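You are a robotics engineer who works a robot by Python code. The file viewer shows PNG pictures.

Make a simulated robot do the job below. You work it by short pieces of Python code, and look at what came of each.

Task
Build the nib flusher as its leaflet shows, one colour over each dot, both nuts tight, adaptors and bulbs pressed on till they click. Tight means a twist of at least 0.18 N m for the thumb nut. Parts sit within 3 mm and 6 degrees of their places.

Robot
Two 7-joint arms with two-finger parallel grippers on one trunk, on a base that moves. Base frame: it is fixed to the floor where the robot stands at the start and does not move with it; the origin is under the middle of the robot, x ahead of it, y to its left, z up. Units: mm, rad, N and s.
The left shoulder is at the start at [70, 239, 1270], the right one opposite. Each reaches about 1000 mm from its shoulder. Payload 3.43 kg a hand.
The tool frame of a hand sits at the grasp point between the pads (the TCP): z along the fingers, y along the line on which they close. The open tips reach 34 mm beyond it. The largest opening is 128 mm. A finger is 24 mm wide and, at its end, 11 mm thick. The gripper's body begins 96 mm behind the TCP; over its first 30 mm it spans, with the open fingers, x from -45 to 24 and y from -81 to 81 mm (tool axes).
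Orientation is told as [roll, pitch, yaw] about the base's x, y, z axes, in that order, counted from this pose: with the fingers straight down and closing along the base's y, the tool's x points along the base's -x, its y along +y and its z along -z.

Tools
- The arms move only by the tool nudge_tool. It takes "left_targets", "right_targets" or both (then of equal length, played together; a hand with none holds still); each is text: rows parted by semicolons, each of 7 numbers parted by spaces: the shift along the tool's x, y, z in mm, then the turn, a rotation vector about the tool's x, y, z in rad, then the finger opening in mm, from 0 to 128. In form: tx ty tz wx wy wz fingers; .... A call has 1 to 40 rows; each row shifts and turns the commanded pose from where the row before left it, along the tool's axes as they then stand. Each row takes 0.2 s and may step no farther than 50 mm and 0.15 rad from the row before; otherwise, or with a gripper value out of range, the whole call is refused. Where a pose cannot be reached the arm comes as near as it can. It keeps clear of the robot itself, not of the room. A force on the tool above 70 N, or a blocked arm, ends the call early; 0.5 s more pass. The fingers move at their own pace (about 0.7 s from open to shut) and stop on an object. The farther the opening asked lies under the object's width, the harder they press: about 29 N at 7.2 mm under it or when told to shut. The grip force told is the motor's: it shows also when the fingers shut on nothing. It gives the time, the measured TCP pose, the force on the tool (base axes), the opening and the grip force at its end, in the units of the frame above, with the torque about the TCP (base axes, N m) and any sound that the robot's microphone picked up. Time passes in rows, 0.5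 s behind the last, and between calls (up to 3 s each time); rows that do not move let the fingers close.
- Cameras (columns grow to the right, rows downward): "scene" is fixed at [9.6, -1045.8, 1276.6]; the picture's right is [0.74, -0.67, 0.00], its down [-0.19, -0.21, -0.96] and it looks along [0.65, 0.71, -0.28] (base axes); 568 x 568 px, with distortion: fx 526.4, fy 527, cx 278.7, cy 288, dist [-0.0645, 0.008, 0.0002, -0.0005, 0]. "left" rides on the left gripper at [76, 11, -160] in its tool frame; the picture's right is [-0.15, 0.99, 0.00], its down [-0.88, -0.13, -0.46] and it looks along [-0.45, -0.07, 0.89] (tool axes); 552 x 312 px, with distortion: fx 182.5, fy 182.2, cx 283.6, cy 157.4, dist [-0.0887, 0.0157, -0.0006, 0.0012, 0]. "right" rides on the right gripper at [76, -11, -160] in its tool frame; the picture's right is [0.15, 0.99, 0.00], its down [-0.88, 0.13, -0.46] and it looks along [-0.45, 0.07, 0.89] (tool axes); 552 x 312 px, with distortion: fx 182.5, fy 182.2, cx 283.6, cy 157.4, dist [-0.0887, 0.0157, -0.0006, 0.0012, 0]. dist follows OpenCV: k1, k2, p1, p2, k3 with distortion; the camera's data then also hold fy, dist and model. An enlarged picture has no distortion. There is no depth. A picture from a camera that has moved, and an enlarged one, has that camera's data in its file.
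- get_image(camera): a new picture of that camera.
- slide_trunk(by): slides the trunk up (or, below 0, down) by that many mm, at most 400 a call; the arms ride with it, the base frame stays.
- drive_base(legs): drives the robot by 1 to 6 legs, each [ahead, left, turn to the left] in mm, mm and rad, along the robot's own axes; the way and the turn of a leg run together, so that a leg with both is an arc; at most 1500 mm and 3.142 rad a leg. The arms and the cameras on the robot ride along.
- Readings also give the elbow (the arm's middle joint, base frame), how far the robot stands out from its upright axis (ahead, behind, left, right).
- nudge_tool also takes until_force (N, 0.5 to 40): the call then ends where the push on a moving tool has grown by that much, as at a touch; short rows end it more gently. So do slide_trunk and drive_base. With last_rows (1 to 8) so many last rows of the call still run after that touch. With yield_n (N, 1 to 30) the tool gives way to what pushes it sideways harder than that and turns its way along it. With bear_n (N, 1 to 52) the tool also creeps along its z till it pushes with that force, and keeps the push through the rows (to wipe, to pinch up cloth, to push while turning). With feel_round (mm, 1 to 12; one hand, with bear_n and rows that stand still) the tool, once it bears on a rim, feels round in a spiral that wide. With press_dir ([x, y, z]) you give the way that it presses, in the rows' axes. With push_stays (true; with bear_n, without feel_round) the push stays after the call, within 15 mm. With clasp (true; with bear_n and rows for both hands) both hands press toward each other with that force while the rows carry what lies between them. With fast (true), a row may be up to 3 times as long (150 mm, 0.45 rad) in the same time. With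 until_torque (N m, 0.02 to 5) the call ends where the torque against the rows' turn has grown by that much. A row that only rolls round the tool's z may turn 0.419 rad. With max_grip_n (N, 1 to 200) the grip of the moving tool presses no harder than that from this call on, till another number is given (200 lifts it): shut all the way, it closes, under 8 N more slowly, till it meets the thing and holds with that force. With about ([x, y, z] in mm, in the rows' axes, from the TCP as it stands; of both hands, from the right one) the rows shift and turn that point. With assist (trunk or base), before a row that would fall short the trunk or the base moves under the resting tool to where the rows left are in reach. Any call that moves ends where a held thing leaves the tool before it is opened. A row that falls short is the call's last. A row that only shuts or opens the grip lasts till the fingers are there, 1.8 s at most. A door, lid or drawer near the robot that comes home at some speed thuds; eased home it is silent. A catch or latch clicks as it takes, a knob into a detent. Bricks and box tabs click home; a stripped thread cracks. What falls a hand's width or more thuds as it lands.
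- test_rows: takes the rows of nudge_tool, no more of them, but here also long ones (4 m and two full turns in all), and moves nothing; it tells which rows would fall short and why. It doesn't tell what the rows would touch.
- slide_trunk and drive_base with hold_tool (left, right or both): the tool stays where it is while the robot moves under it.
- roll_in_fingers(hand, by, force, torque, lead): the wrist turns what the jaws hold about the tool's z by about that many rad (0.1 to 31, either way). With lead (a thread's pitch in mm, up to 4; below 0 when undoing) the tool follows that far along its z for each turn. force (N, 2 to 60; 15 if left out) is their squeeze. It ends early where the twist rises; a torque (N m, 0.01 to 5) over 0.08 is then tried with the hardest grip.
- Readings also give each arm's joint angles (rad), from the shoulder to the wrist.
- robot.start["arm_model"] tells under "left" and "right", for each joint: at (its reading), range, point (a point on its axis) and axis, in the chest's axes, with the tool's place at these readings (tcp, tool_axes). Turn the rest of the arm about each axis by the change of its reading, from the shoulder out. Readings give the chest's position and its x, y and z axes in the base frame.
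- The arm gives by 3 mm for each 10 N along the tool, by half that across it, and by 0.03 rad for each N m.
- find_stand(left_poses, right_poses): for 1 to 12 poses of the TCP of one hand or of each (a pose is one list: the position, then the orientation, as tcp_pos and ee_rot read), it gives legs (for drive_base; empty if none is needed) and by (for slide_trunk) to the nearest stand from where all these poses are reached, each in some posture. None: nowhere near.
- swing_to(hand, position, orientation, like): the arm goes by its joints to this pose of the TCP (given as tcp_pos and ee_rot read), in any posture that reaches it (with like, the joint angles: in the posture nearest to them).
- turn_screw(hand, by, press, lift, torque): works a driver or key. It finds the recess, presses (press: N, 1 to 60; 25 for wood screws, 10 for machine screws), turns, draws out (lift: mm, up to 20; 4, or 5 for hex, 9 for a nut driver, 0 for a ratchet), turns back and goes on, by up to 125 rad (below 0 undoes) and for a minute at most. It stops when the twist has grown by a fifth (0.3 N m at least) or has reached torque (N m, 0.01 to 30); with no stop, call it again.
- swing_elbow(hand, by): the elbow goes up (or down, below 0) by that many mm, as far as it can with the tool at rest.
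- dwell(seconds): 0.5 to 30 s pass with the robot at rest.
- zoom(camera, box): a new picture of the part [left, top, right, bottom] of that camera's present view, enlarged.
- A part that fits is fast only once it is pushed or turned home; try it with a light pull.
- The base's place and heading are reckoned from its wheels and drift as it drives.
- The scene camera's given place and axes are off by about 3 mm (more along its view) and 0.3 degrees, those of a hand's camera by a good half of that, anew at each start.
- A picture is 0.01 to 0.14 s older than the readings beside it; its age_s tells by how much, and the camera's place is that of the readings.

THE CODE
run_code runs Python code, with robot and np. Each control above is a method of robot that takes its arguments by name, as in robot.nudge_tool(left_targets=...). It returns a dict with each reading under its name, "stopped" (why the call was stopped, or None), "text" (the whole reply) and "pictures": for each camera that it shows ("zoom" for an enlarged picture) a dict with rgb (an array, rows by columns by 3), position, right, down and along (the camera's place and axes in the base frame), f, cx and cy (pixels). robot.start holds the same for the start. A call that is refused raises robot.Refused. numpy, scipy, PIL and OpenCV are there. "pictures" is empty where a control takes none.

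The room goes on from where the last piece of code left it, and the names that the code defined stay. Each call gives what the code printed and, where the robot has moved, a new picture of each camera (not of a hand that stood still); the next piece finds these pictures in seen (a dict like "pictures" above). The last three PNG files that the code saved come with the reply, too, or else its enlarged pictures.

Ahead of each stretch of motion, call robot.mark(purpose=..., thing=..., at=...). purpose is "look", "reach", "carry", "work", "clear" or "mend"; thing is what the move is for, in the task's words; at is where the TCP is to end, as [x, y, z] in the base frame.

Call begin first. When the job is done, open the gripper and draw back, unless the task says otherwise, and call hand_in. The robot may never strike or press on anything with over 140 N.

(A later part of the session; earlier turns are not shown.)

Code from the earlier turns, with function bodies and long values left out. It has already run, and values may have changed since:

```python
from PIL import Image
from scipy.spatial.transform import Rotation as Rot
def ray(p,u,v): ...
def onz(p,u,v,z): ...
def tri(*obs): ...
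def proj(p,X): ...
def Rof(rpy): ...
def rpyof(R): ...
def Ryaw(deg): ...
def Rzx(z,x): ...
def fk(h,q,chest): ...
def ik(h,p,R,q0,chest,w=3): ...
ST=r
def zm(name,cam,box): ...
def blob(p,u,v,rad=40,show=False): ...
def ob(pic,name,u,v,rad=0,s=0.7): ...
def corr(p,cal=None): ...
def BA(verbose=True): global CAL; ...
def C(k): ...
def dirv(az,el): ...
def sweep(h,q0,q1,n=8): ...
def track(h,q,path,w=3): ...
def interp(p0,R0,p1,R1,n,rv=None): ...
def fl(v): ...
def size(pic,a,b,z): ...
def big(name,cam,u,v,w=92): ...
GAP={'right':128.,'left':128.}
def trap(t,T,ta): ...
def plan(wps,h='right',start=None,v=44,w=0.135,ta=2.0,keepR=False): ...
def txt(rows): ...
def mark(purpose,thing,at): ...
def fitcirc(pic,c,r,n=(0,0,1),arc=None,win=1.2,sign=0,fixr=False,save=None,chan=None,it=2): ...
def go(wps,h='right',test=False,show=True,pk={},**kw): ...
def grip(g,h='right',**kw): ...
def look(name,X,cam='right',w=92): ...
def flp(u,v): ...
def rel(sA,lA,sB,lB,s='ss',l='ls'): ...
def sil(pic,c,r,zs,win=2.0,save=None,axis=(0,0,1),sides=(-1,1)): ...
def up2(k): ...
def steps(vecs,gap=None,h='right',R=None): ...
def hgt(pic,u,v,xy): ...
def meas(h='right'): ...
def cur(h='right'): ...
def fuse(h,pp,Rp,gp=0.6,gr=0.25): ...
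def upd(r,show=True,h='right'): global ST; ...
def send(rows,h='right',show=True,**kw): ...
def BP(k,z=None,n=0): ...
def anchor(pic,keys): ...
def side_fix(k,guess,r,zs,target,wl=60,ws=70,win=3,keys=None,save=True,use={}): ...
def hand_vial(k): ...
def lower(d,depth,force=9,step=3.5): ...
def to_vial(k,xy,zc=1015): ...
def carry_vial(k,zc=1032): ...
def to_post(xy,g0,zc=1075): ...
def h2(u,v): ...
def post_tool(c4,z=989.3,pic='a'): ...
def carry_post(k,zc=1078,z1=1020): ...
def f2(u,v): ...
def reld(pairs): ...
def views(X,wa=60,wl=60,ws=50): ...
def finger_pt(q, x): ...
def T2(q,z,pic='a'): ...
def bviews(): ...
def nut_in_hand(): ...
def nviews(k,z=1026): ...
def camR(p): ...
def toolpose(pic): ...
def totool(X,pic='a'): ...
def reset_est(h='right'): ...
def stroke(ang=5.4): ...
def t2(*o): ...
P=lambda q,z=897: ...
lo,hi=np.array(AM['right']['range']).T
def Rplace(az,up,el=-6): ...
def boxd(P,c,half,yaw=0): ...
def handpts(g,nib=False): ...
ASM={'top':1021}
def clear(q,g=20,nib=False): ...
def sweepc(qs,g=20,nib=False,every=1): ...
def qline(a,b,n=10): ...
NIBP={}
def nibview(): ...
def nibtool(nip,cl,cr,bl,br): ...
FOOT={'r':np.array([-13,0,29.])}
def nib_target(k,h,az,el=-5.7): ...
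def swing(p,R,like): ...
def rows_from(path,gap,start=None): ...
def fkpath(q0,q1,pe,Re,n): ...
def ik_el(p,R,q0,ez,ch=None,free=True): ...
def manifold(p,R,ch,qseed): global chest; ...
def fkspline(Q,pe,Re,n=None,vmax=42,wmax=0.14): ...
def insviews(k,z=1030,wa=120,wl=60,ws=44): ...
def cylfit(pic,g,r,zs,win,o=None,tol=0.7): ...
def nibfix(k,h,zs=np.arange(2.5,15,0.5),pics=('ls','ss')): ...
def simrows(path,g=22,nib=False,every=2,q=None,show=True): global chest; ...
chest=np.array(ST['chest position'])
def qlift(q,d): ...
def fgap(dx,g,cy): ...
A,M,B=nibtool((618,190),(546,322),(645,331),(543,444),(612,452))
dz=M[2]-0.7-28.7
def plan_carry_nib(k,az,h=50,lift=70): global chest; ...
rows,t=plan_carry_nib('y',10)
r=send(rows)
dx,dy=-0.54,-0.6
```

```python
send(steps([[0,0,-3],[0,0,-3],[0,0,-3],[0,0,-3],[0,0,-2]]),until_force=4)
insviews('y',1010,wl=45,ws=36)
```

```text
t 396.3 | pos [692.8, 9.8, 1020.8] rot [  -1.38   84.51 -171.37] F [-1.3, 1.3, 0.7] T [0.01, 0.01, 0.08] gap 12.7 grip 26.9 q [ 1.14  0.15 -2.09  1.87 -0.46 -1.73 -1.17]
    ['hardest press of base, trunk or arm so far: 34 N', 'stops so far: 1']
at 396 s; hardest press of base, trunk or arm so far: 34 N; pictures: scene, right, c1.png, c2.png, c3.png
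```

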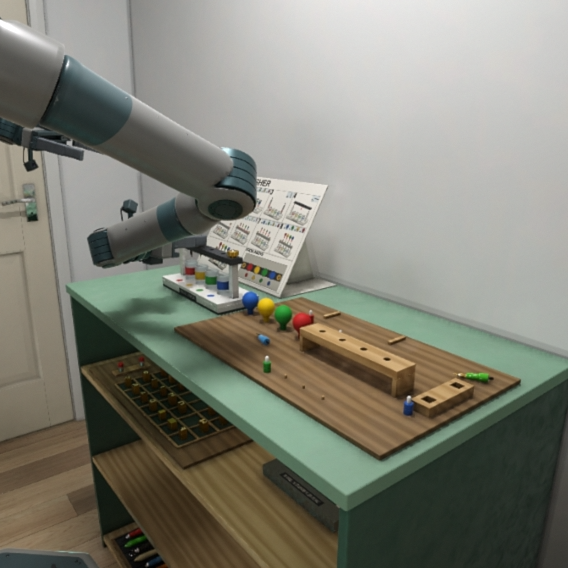

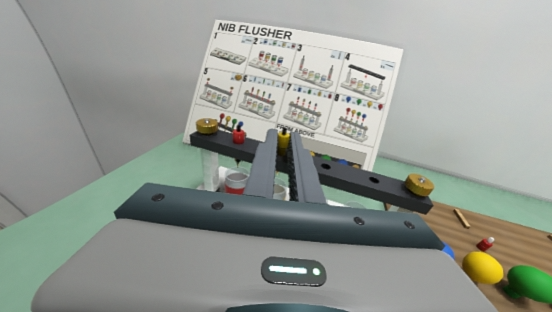

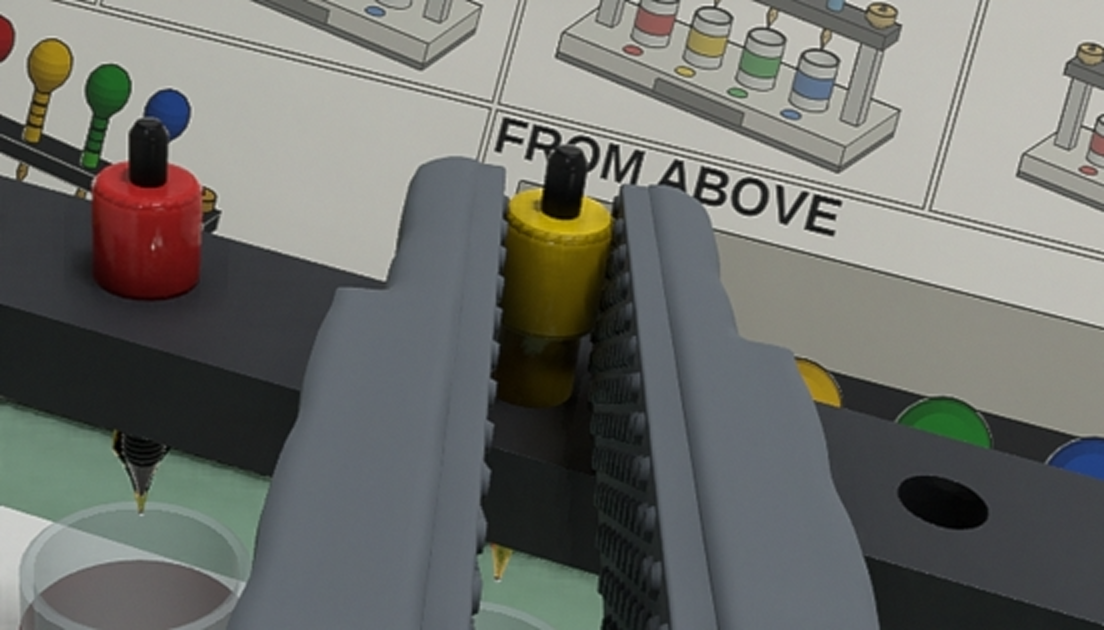

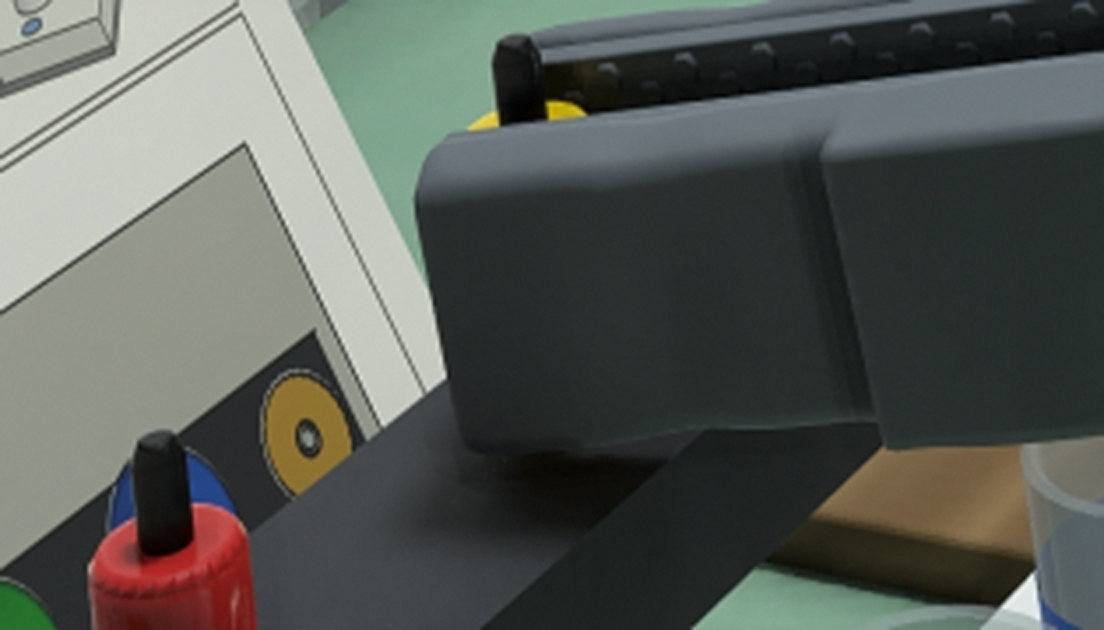

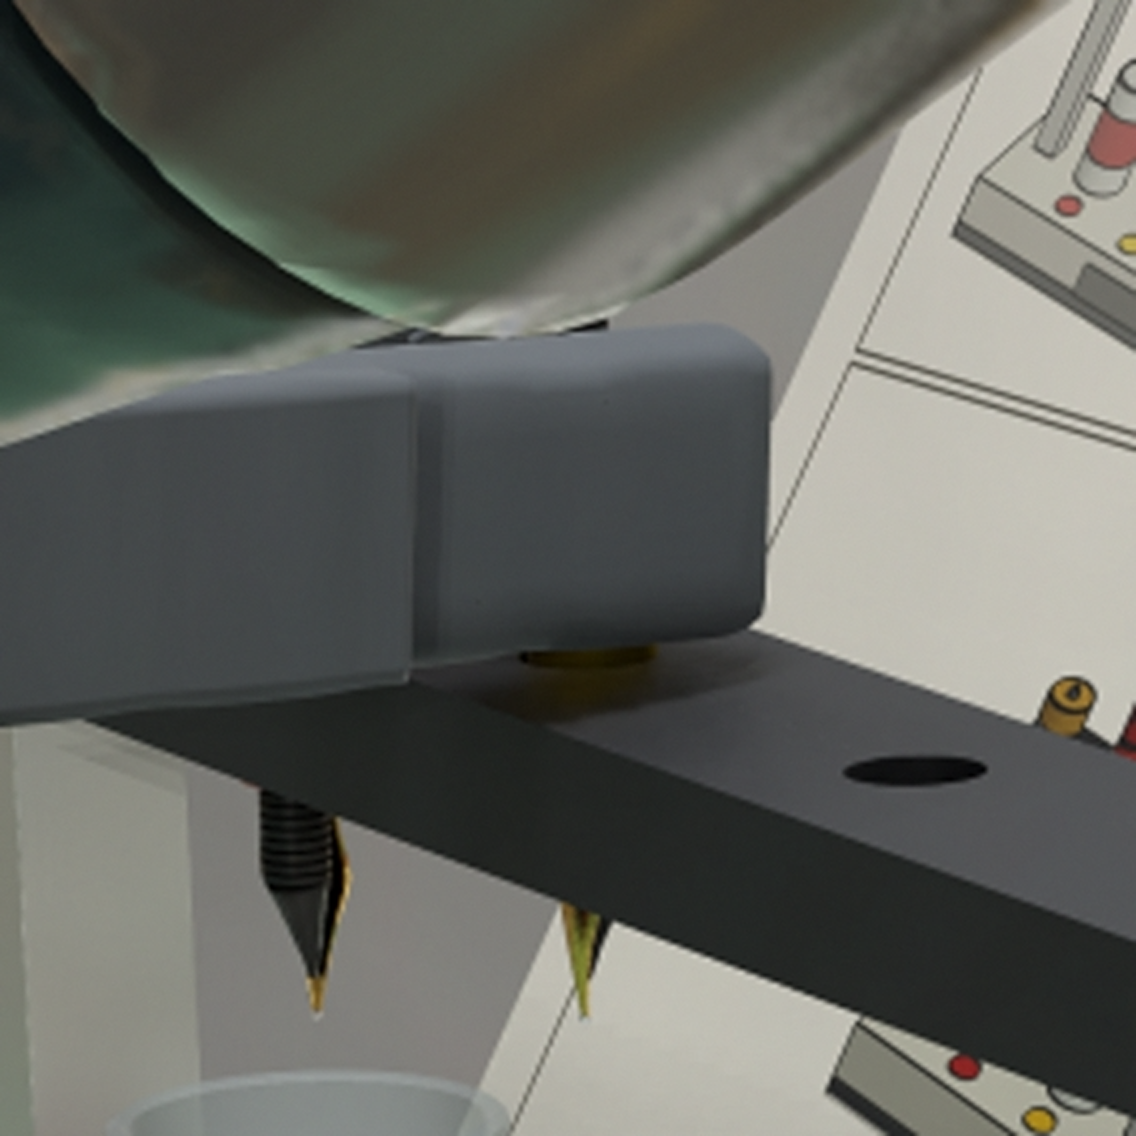

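```python
mark('clear','yellow nib',cur()[0])
grip(23)
insviews('y',1005,wl=45,ws=42)
```

```text
t 397.1 | pos [692.9, 6.3, 1019.6] rot [  -0.63   84.51 -170.68] F [-0.5, 0.4, 0.1] T [0.01, 0.02, -0.01] gap 22.6 grip 0.0 q [ 1.14  0.15 -2.1   1.86 -0.46 -1.73 -1.17]
    ['hardest press of base, trunk or arm so far: 34 N', 'stops so far: 1']
at 397 s; hardest press of base, trunk or arm so far: 34 N; pictures: scene, right, c1.png, c2.png, c3.png
```

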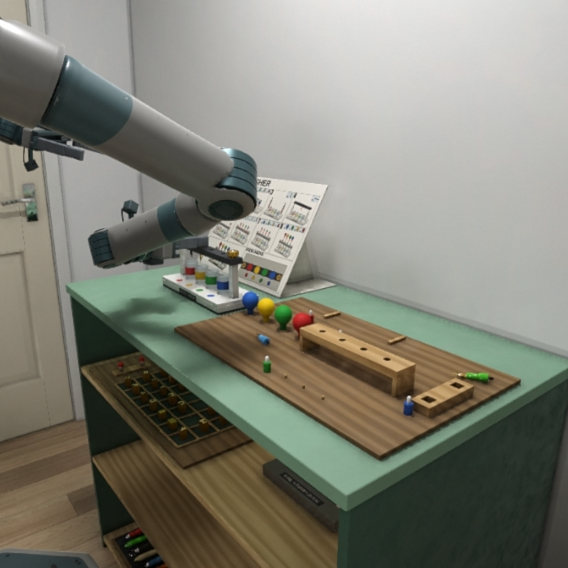

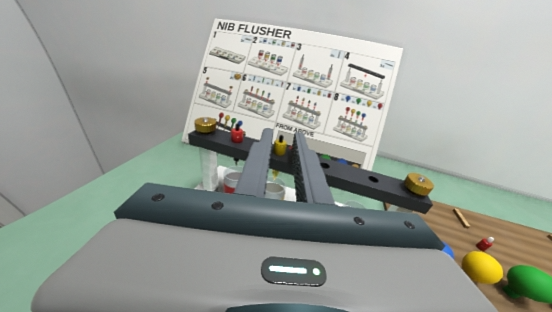

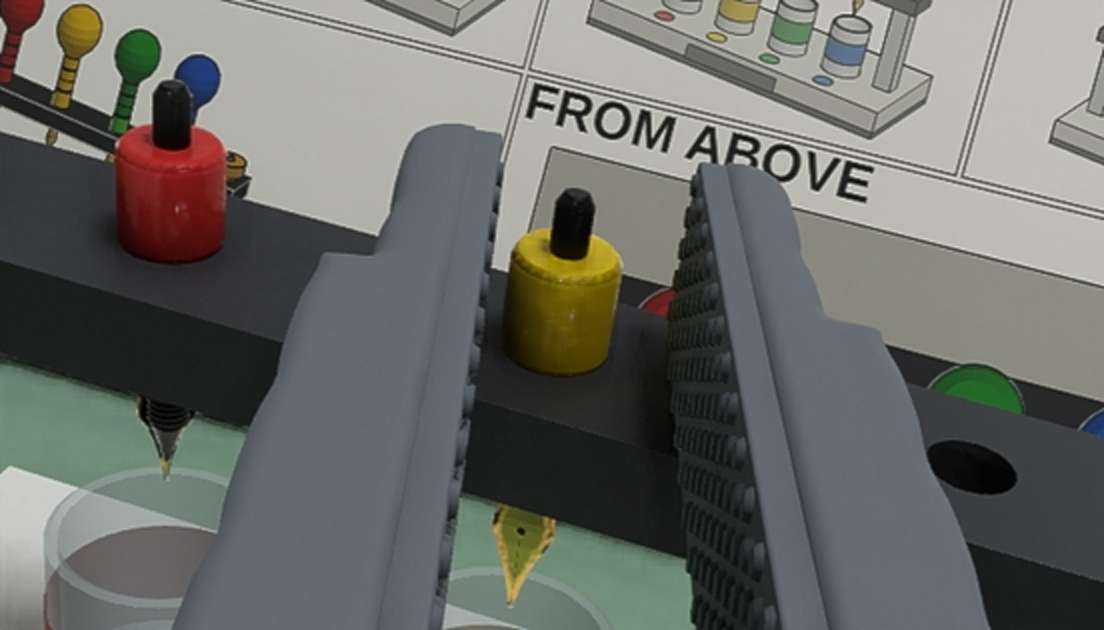

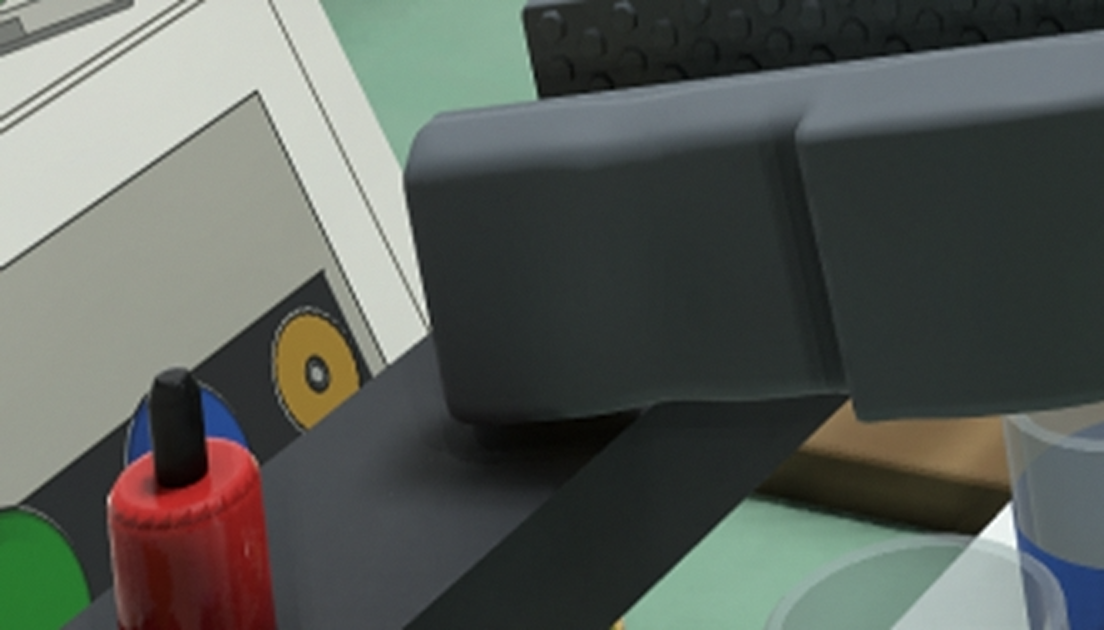

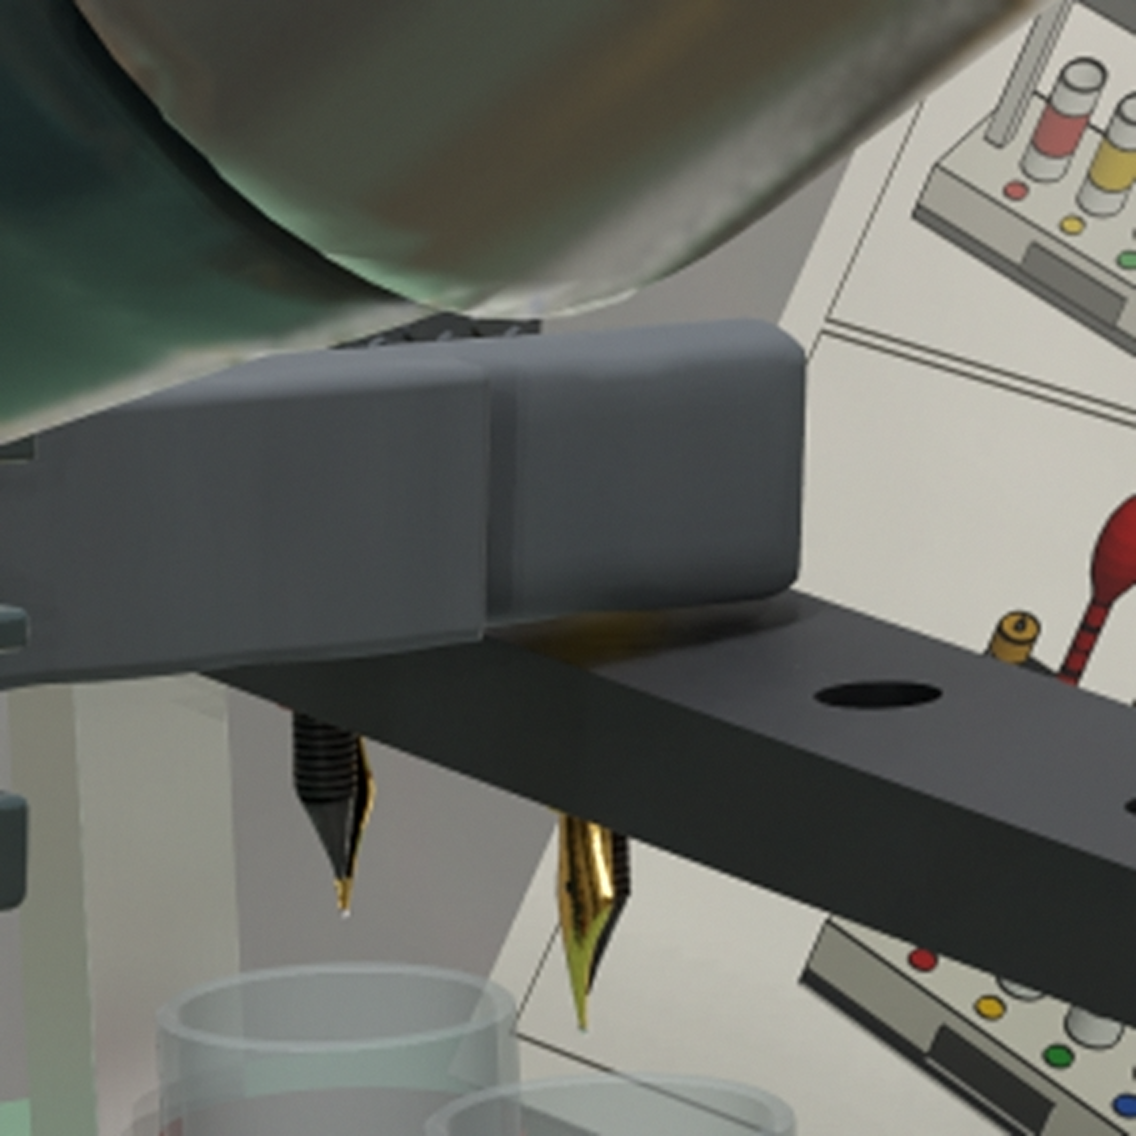

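```python
print(NIBP,FOOT,ASM,lo,hi)
look('g',[763.8,-716.3,897],'scene',40); Image.fromarray(up2('g')).save('c1.png')
look('bl',[606,-362,897],'scene',40); Image.fromarray(up2('bl')).save('c2.png')
```

```text
{'r': (array([ 565.68, -362.98]), np.float64(-149.99107387175596)), 'y': (array([ 647.03, -351.09]), np.float64(94.71685216191835)), 'g': (array([ 763.83, -716.28]), np.float64(111.31904473143607)), 'b': (array([ 606.08, -361.95]), np.float64(71.34992943806003))} {'r': array([-13.,   0.,  29.]), 'y': array([-5.13,  0.  , 29.4 ])} {'top': 1003} [-1.15 -0.4  -2.57  0.03 -2.86 -2.01 -3.  ] [2.97 2.57 2.57 2.51 2.86 2.01 3.  ]
at 397 s; hardest press of base, trunk or arm so far: 34 N; pictures: c1.png, c2.png
```

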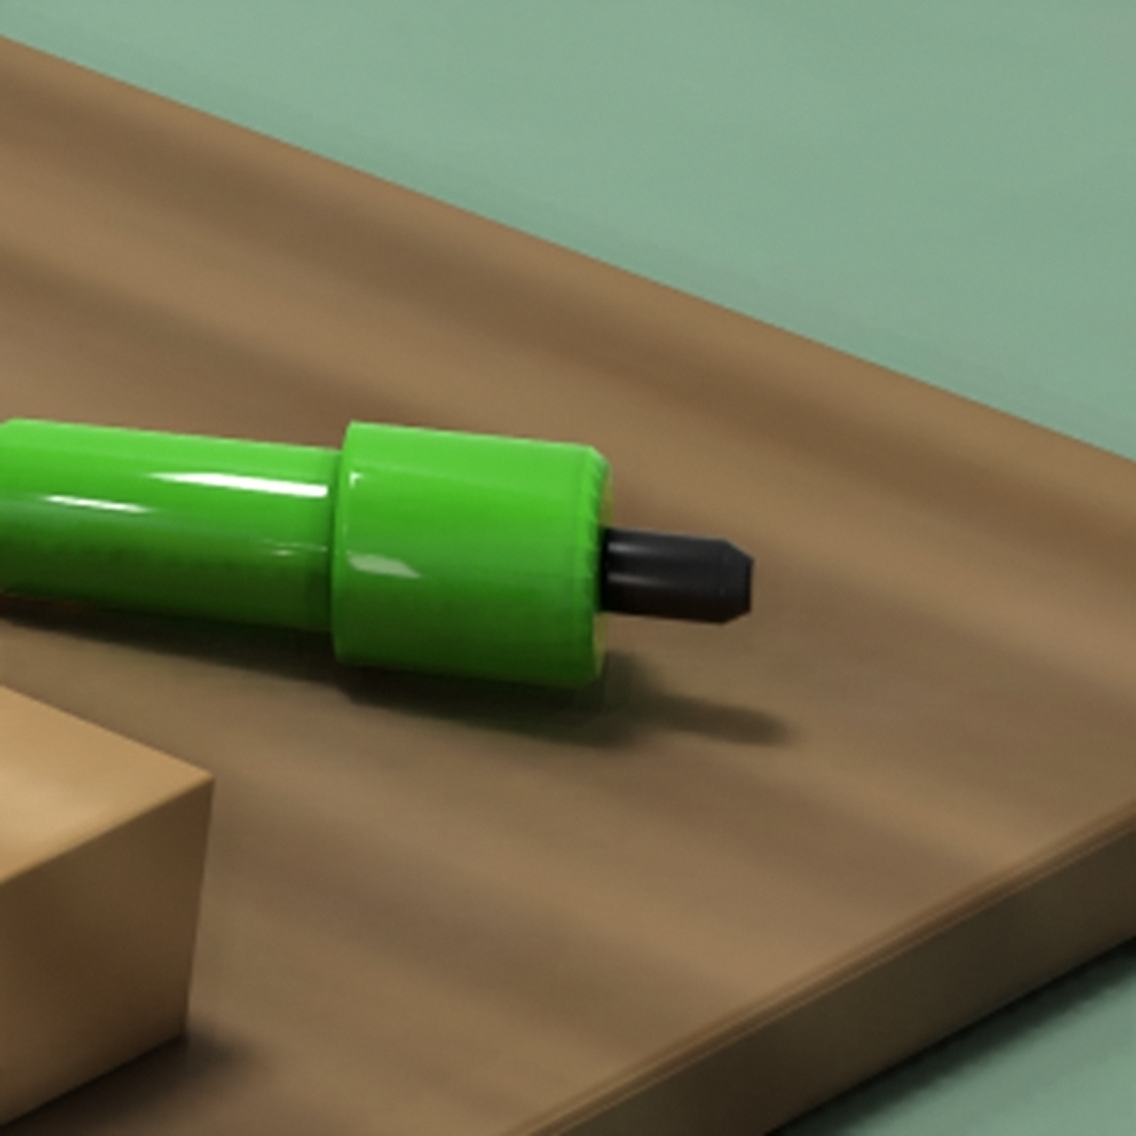

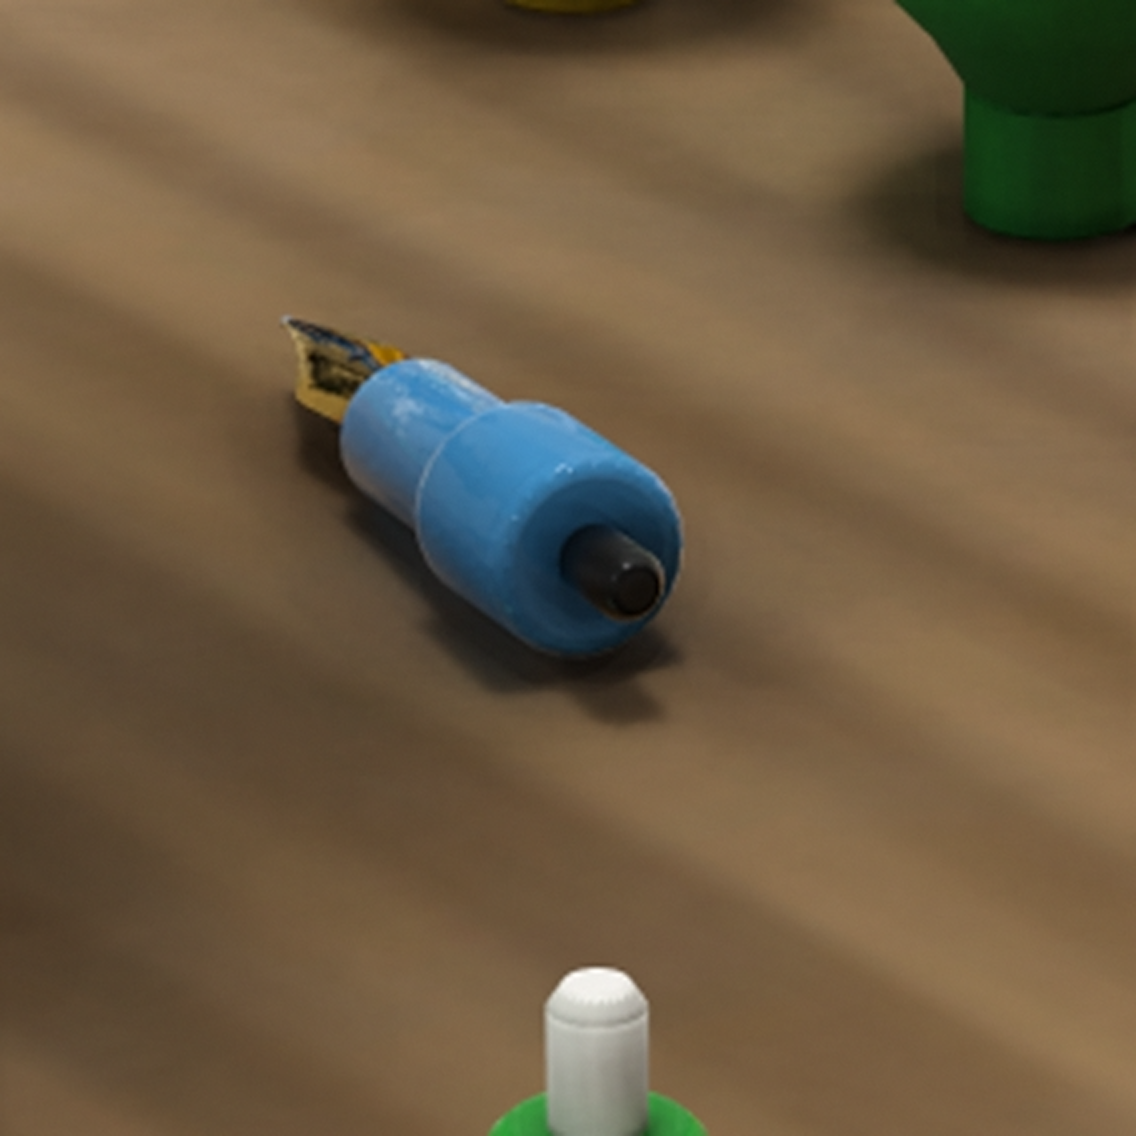

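```python
chest=np.array(ST['chest position']); q0=np.array(ST['right_joint angles'])
def Rlean(yaw,lean): return Ryaw(yaw)@Rot.from_euler('y',lean,degrees=True).as_matrix()
xy,yaw=NIBP['g']
for lean in (0,4,6,8,10,12):
    R=Rlean(yaw,lean); pe=np.array([*xy,897])-R@[-6,0,29]
    q,e=ik('right',pe,R,np.array([0.9,0.9,-1.5,0.8,1.2,-1.3,-0.8]),chest)
    print(lean,R[:,2].round(2),pe.round(1),q.round(2),round(e,2),fk('right',q,chest)[2][3].round())
    p,Rc=cur(); t=robot.test_rows(right_targets=txt(rows_from([(p+[0,0,60],Rc),(pe+[0,0,120],R),(pe,R)],26)))['text']; print('   ',t[:300])
```

```text
0 [ 0.  0. -1.] [ 766.  -721.9  926. ] [ 1.19  0.68 -1.26  0.19  1.45 -1.28 -2.46] 5.2 [ 497. -530. 1258.]
    every row is in reach
4 [ 0.03 -0.06 -1.  ] [ 765.3 -720.   926.3] [ 1.15  0.79 -1.31  0.48  1.42 -1.25 -2.27] 0.26 [ 465. -566. 1257.]
    every row is in reach
6 [ 0.04 -0.1  -0.99] [ 764.9 -719.   926.5] [ 1.14  0.83 -1.33  0.58  1.4  -1.23 -2.19] 0.18 [ 454. -578. 1258.]
    every row is in reach
8 [ 0.05 -0.13 -0.99] [ 764.5 -718.1  926.6] [ 1.14  0.86 -1.36  0.66  1.37 -1.2  -2.12] 0.14 [ 445. -587. 1259.]
    every row is in reach
10 [ 0.06 -0.16 -0.98] [ 764.1 -717.1  926.6] [ 1.13  0.88 -1.38  0.73  1.34 -1.18 -2.05] 0.11 [ 438. -594. 1261.]
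    every row is in reach
12 [ 0.08 -0.19 -0.98] [ 763.8 -716.1  926.6] [ 1.13  0.9  -1.41  0.79  1.31 -1.16 -1.99] 0.09 [ 433. -600. 1263.]
    every row is in reach
at 397 s; hardest press of base, trunk or arm so far: 34 N; pictures: scene
```

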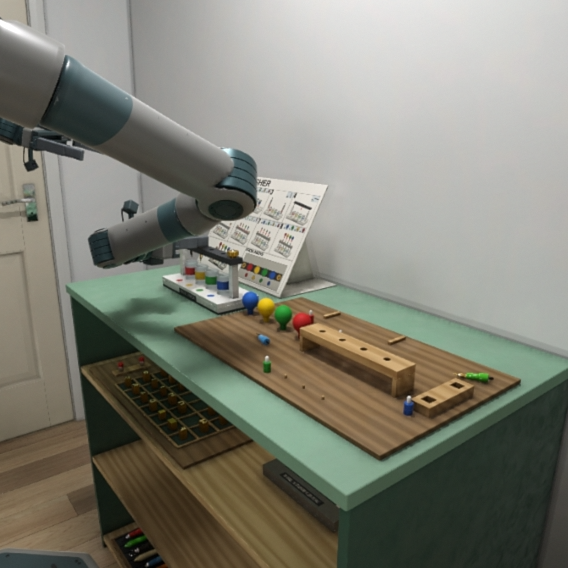

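```python
ASM['top']=1026
xy,yaw=NIBP['g']; Re=Rlean(yaw,6); pe=np.array([*xy,897])-Re@[-6,0,29]+[0,0,11]
qe,e=ik('right',pe,Re,np.array([1.14,0.83,-1.33,0.58,1.4,-1.23,-2.19]),chest)
qe1=qlift(qe,[0,0,30]); qe2=qlift(qe1,[-5,15,45])
qa=qlift(q0,[-15,-3,12]); qb=qlift(qa,[-28,-12,28])
path,_=fkspline([q0,qa,qb,qe2,qe1,qe],pe,Re,vmax=44)
p,R=cur(); print([(w[0]-p).round(1) for w in path[:5]],[(w[0]-pe).round(1) for w in path[-5:]])
qs=simrows(path,26,False,every=2)
rows=rows_from(path,26); rows[:3,6]=[23,23,24]
print(len(rows),robot.test_rows(right_targets=txt(rows))['text'])
```

```text
[array([-7.8, -1.4,  6.1]), array([-29.8,  -7.1,  25.7]), array([-52.2, -29. ,  54.5]), array([-49.8, -69.3,  69.8]), array([ -34.5, -110.3,   72.7])] [array([-12.2,  52.9,  97.5]), array([-5.7, 18. , 78.5]), array([-0.5,  0.8, 39.9]), array([ 0.3, -0.3, 10. ]), array([0., 0., 0.])]
[ 663.    1. 1046.] elbow [ 550. -331. 1193.] q [ 1.15  0.18 -2.1   1.99 -0.46 -1.82 -1.21] asm 5 {}
[ 643.  -61. 1090.] elbow [ 555. -370. 1218.] q [ 1.21  0.27 -2.06  2.22 -0.37 -1.98 -1.32] asm 51 {}
[ 677. -142. 1091.] elbow [ 547. -422. 1238.] q [ 1.24  0.4  -1.97  2.23 -0.17 -2.01 -1.41] asm 40 {}
[ 711. -223. 1082.] elbow [ 535. -467. 1256.] q [ 1.27  0.51 -1.89  2.16  0.04 -1.98 -1.47] asm 56 {}
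[ 736. -307. 1071.] elbow [ 517. -507. 1272.] q [ 1.29  0.62 -1.8   2.05  0.26 -1.93 -1.53] asm 50 {}
[ 750. -393. 1061.] elbow [ 495. -543. 1285.] q [ 1.3   0.72 -1.71  1.92  0.47 -1.86 -1.59] asm 99 {}
[ 752. -474. 1053.] elbow [ 471. -575. 1296.] q [ 1.3   0.82 -1.61  1.75  0.69 -1.78 -1.65] small 107 {}
[ 749. -544. 1047.] elbow [ 448. -599. 1304.] q [ 1.3   0.9  -1.52  1.57  0.89 -1.69 -1.72] rack 107 {}
[ 748. -605. 1043.] elbow [ 428. -617. 1308.] q [ 1.28  0.96 -1.43  1.36  1.08 -1.6  -1.8 ] rack 100 {}
[ 753. -666. 1035.] elbow [ 416. -625. 1307.] q [ 1.25  0.99 -1.33  1.1   1.26 -1.48 -1.91] rack 98 {}
[ 764. -718.  977.] elbow [ 438. -601. 1280.] q [ 1.18  0.9  -1.29  0.73  1.34 -1.33 -2.11] table 50 {}
[ 765. -719.  937.] elbow [ 449. -583. 1260.] q [ 1.14  0.85 -1.28  0.62  1.35 -1.26 -2.17] table 10 {}
rows 24 ik err 0.02 max joint step 0.19 min limit margin 0.0
24 every row is in reach
at 397 s; hardest press of base, trunk or arm so far: 34 N; pictures: scene
```

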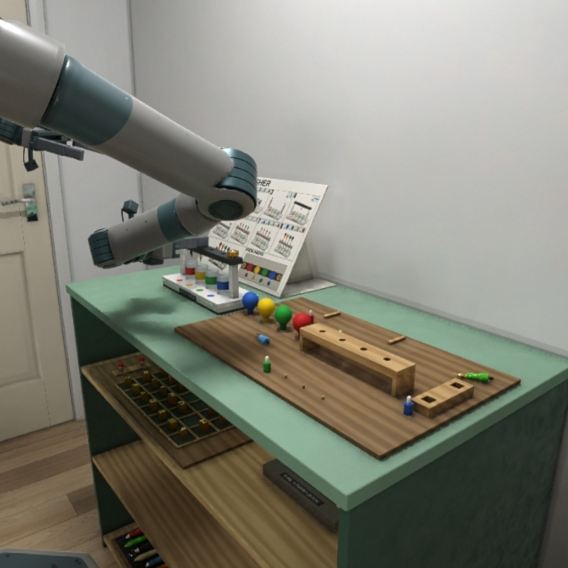

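```python
mark('reach','green nib',pe)
send(rows)
print(cur()[0]-pe, ST['chest position'], ST['right_elbow'])
nibview()
```

```text
t 403.1 | pos [762.9, -719.4, 938.8] rot [  0.06   6.13 111.27] F [0.3, -1.0, -0.2] T [-0.03, 0.02, 0.0] gap 26.7 grip 0.0 q [ 1.    0.84 -0.9   0.72  1.07 -1.38 -2.15]
    ['hardest press of base, trunk or arm so far: 34 N', 'stops so far: 1']
[-1.39 -0.27  0.93] [101.4, -50.4, 1379.9] [433.5, -592.4, 1231.9]
at 403 s; hardest press of base, trunk or arm so far: 34 N; pictures: scene, right, c1.png
```

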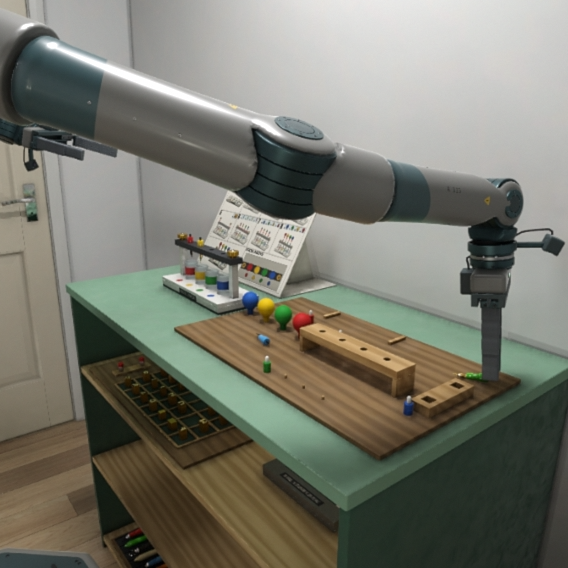

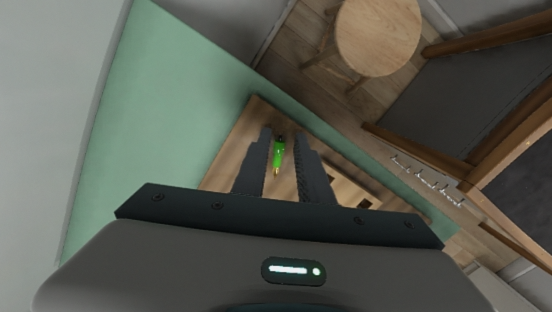

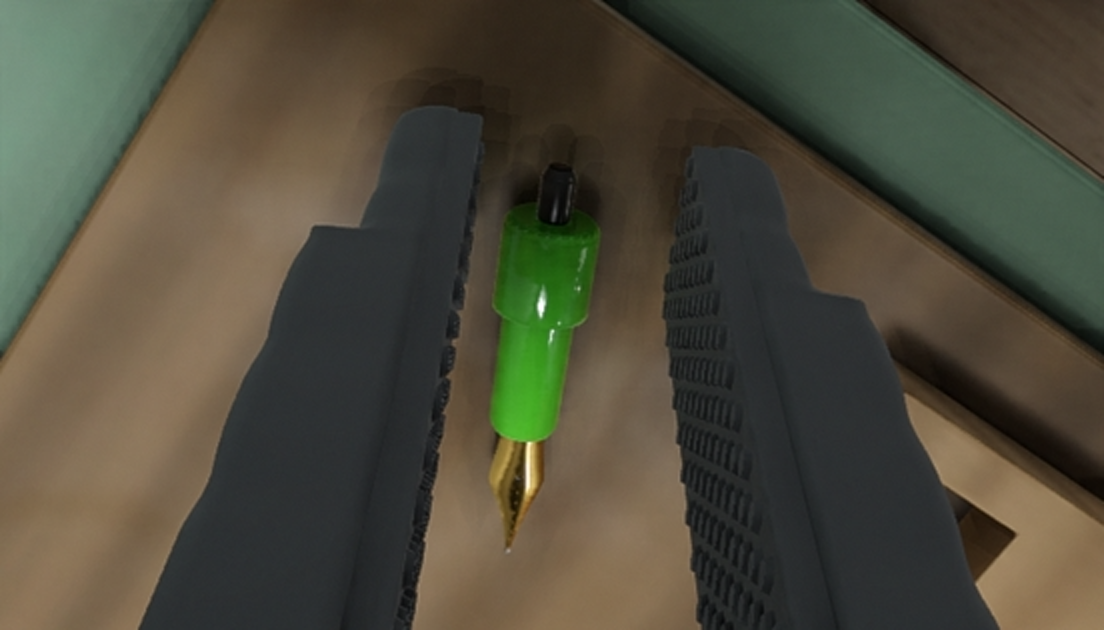

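```python
A,M,B=nibtool((560,172),(493,308),(589,316),(491,418),(559,426))
p,R=meas(); print(p,cur()[0])
look('s',[760,-712,897],'scene',70); Image.fromarray(up2('s')).save('c2.png')
```

```text
nipple end [ 2.64 -2.66 41.69] collar foot [-18.85  -2.39  41.07] dia 14.0 barrel end [-37.3   -2.32  40.88] yaw -0.5
[ 762.9 -719.4  938.8] [ 763.5  -719.29  938.4 ]
at 403 s; hardest press of base, trunk or arm so far: 34 N; pictures: c2.png
```

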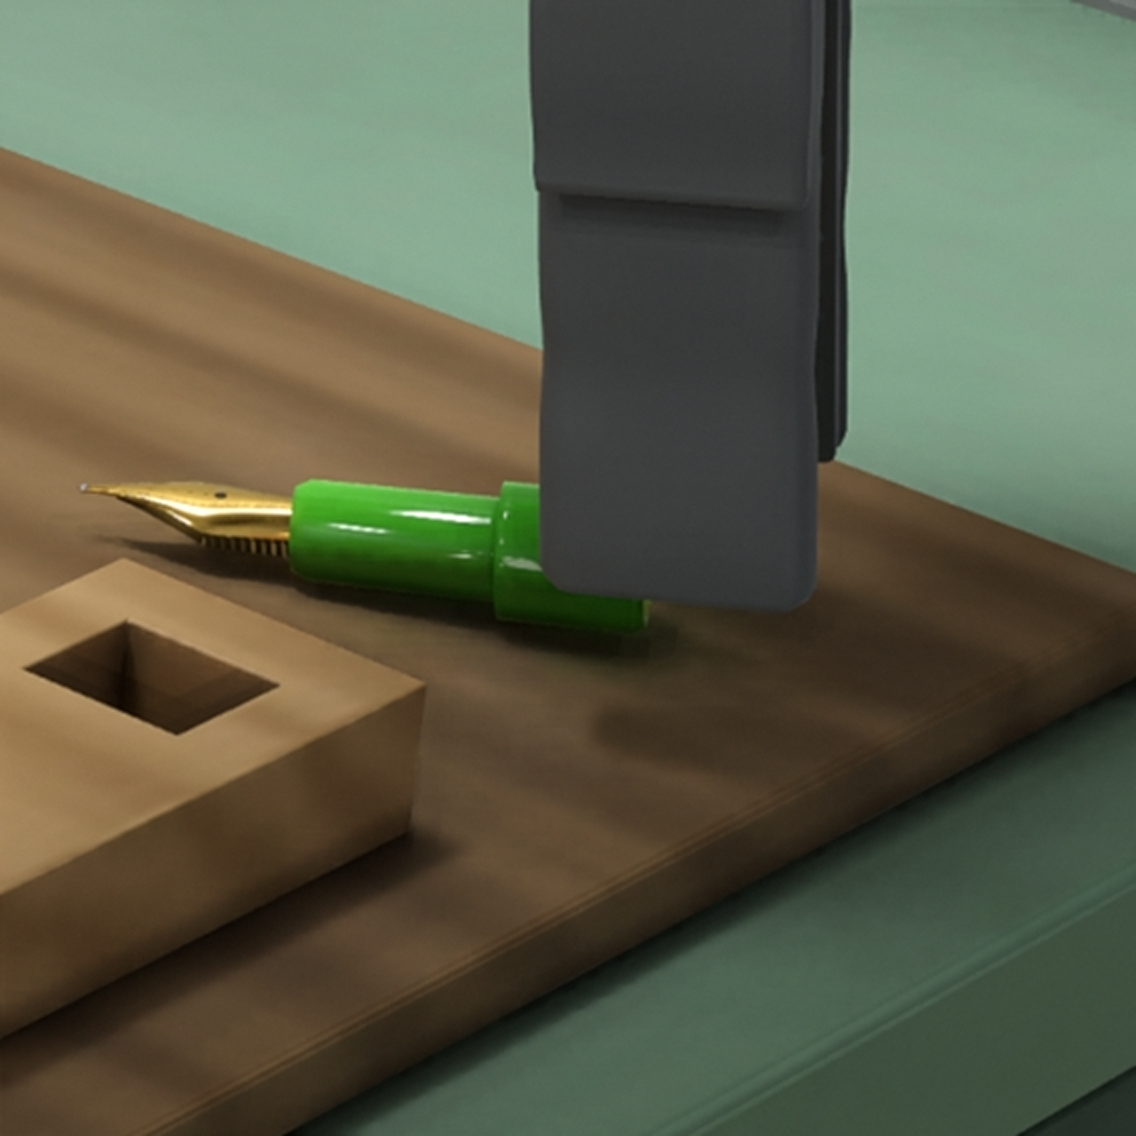

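```python
d=M-np.array([-12.5,0,29])
mark('reach','green nib',cur()[0]+cur()[1]@d)
send([np.r_[d[0]*.6,d[1]*.6,d[2]*.35,0,0,0,26],np.r_[d[0]*.4,d[1]*.4,d[2]*.45,0,0,0,26],np.r_[0,0,d[2]*.2,0,0,0,26]],until_force=4)
nibview(); look('s',[760,-712,897],'scene',70); Image.fromarray(up2('s')).save('c2.png')
```

```text
t 404.3 | pos [764.3, -714.1, 928.8] rot [  0.06   6.13 111.27] F [-1.1, 0.4, 0.2] T [-0.02, -0.03, 0.01] gap 26.7 grip 0.1 q [ 0.99  0.83 -0.9   0.7   1.06 -1.36 -2.15]
    ['hardest press of base, trunk or arm so far: 34 N', 'stops so far: 1']
at 404 s; hardest press of base, trunk or arm so far: 34 N; pictures: scene, right, c1.png, c2.png
```

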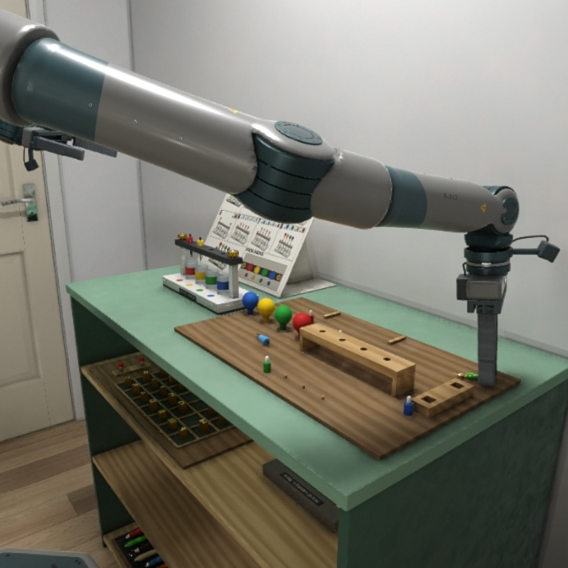

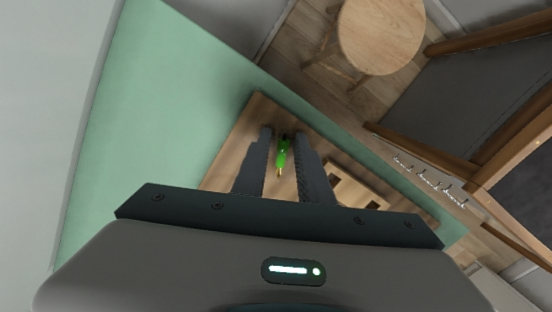

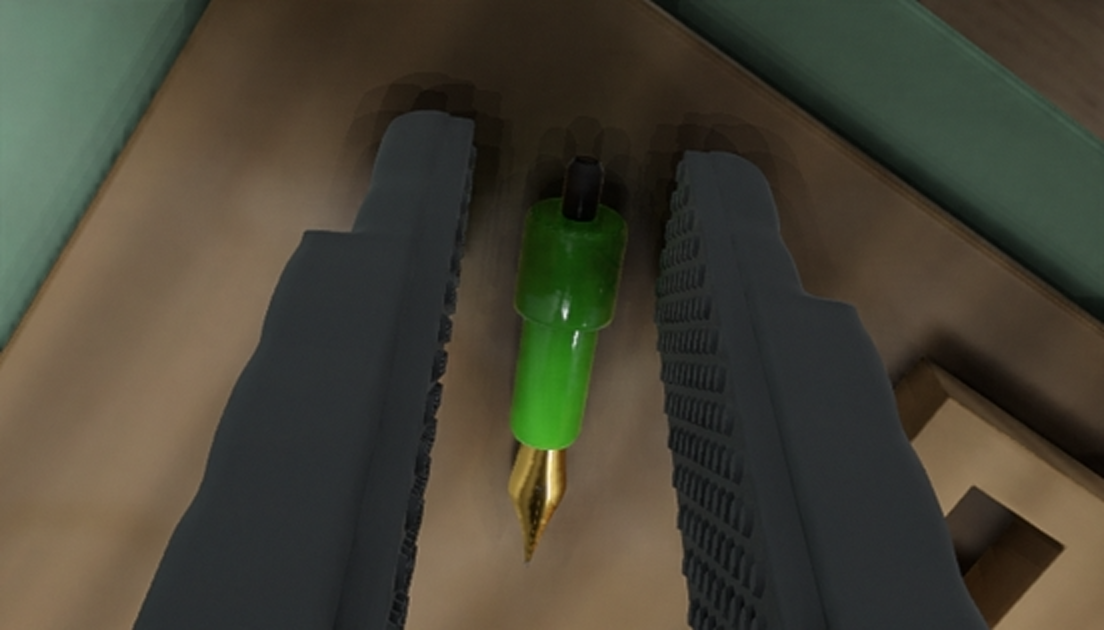

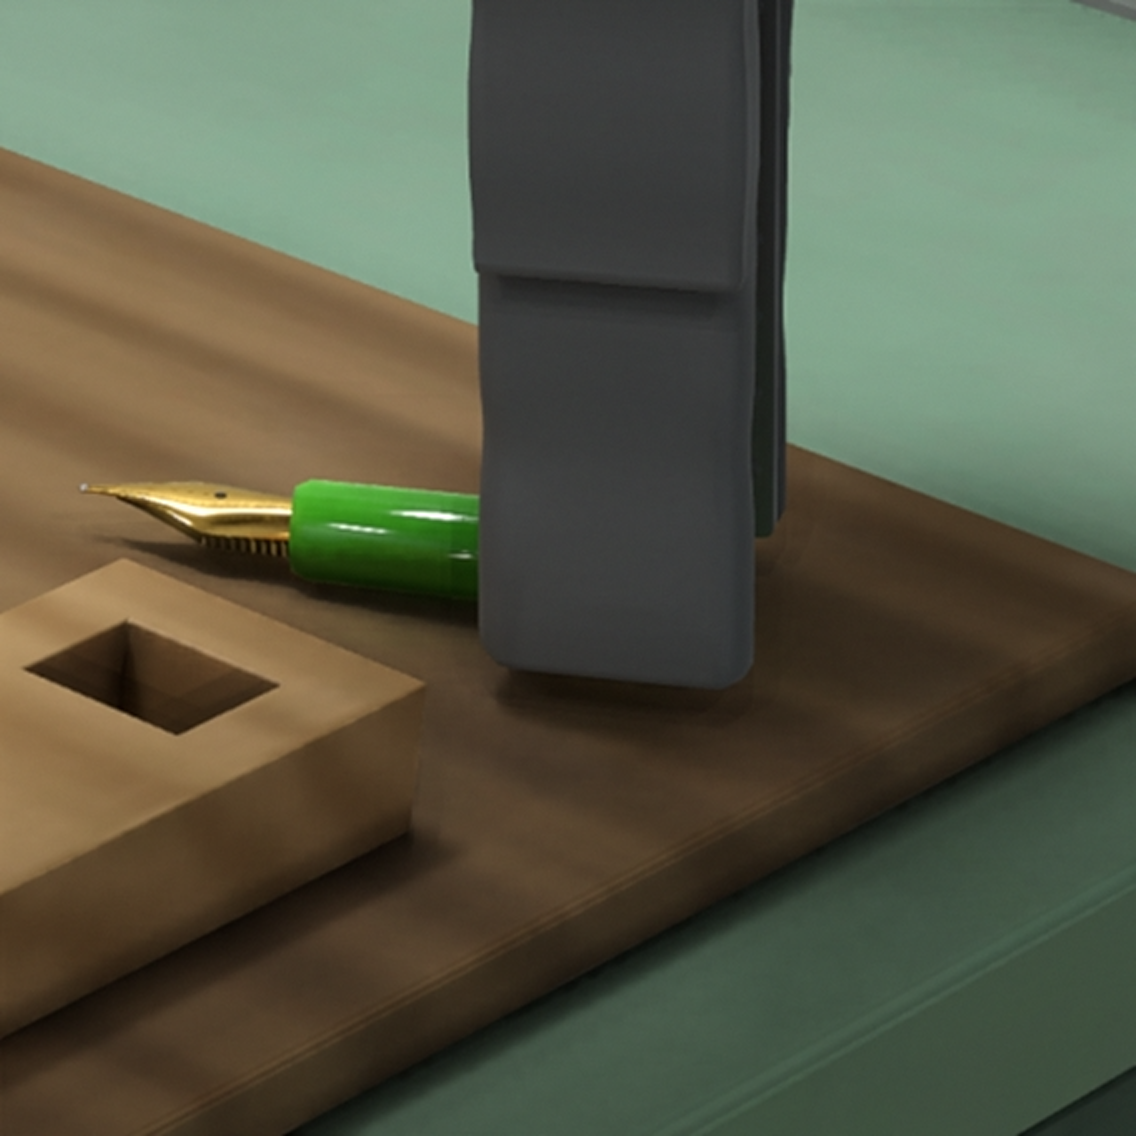

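```python
A,M,B=nibtool((584,165),(514,306),(614,314),(511,428),(582,436))
send([[0,0,1.6,0,0,0,20],[0,0,0,0,0,0,3]])
nibview()
```

```text
nipple end [ 8.55  0.97 31.71] collar foot [-12.53   1.37  31.15] dia 13.9 barrel end [-31.92   1.64  30.87] yaw -0.9
t 405.0 | pos [765.9, -713.6, 926.9] rot [  0.06   6.02 111.27] F [-0.3, -0.7, 2.8] T [0.08, 0.03, 0.01] gap 12.6 grip 27.0 q [ 1.    0.82 -0.9   0.69  1.06 -1.36 -2.15]
    ['hardest press of base, trunk or arm so far: 34 N', 'stops so far: 1']
at 405 s; hardest press of base, trunk or arm so far: 34 N; pictures: scene, right, c1.png
```

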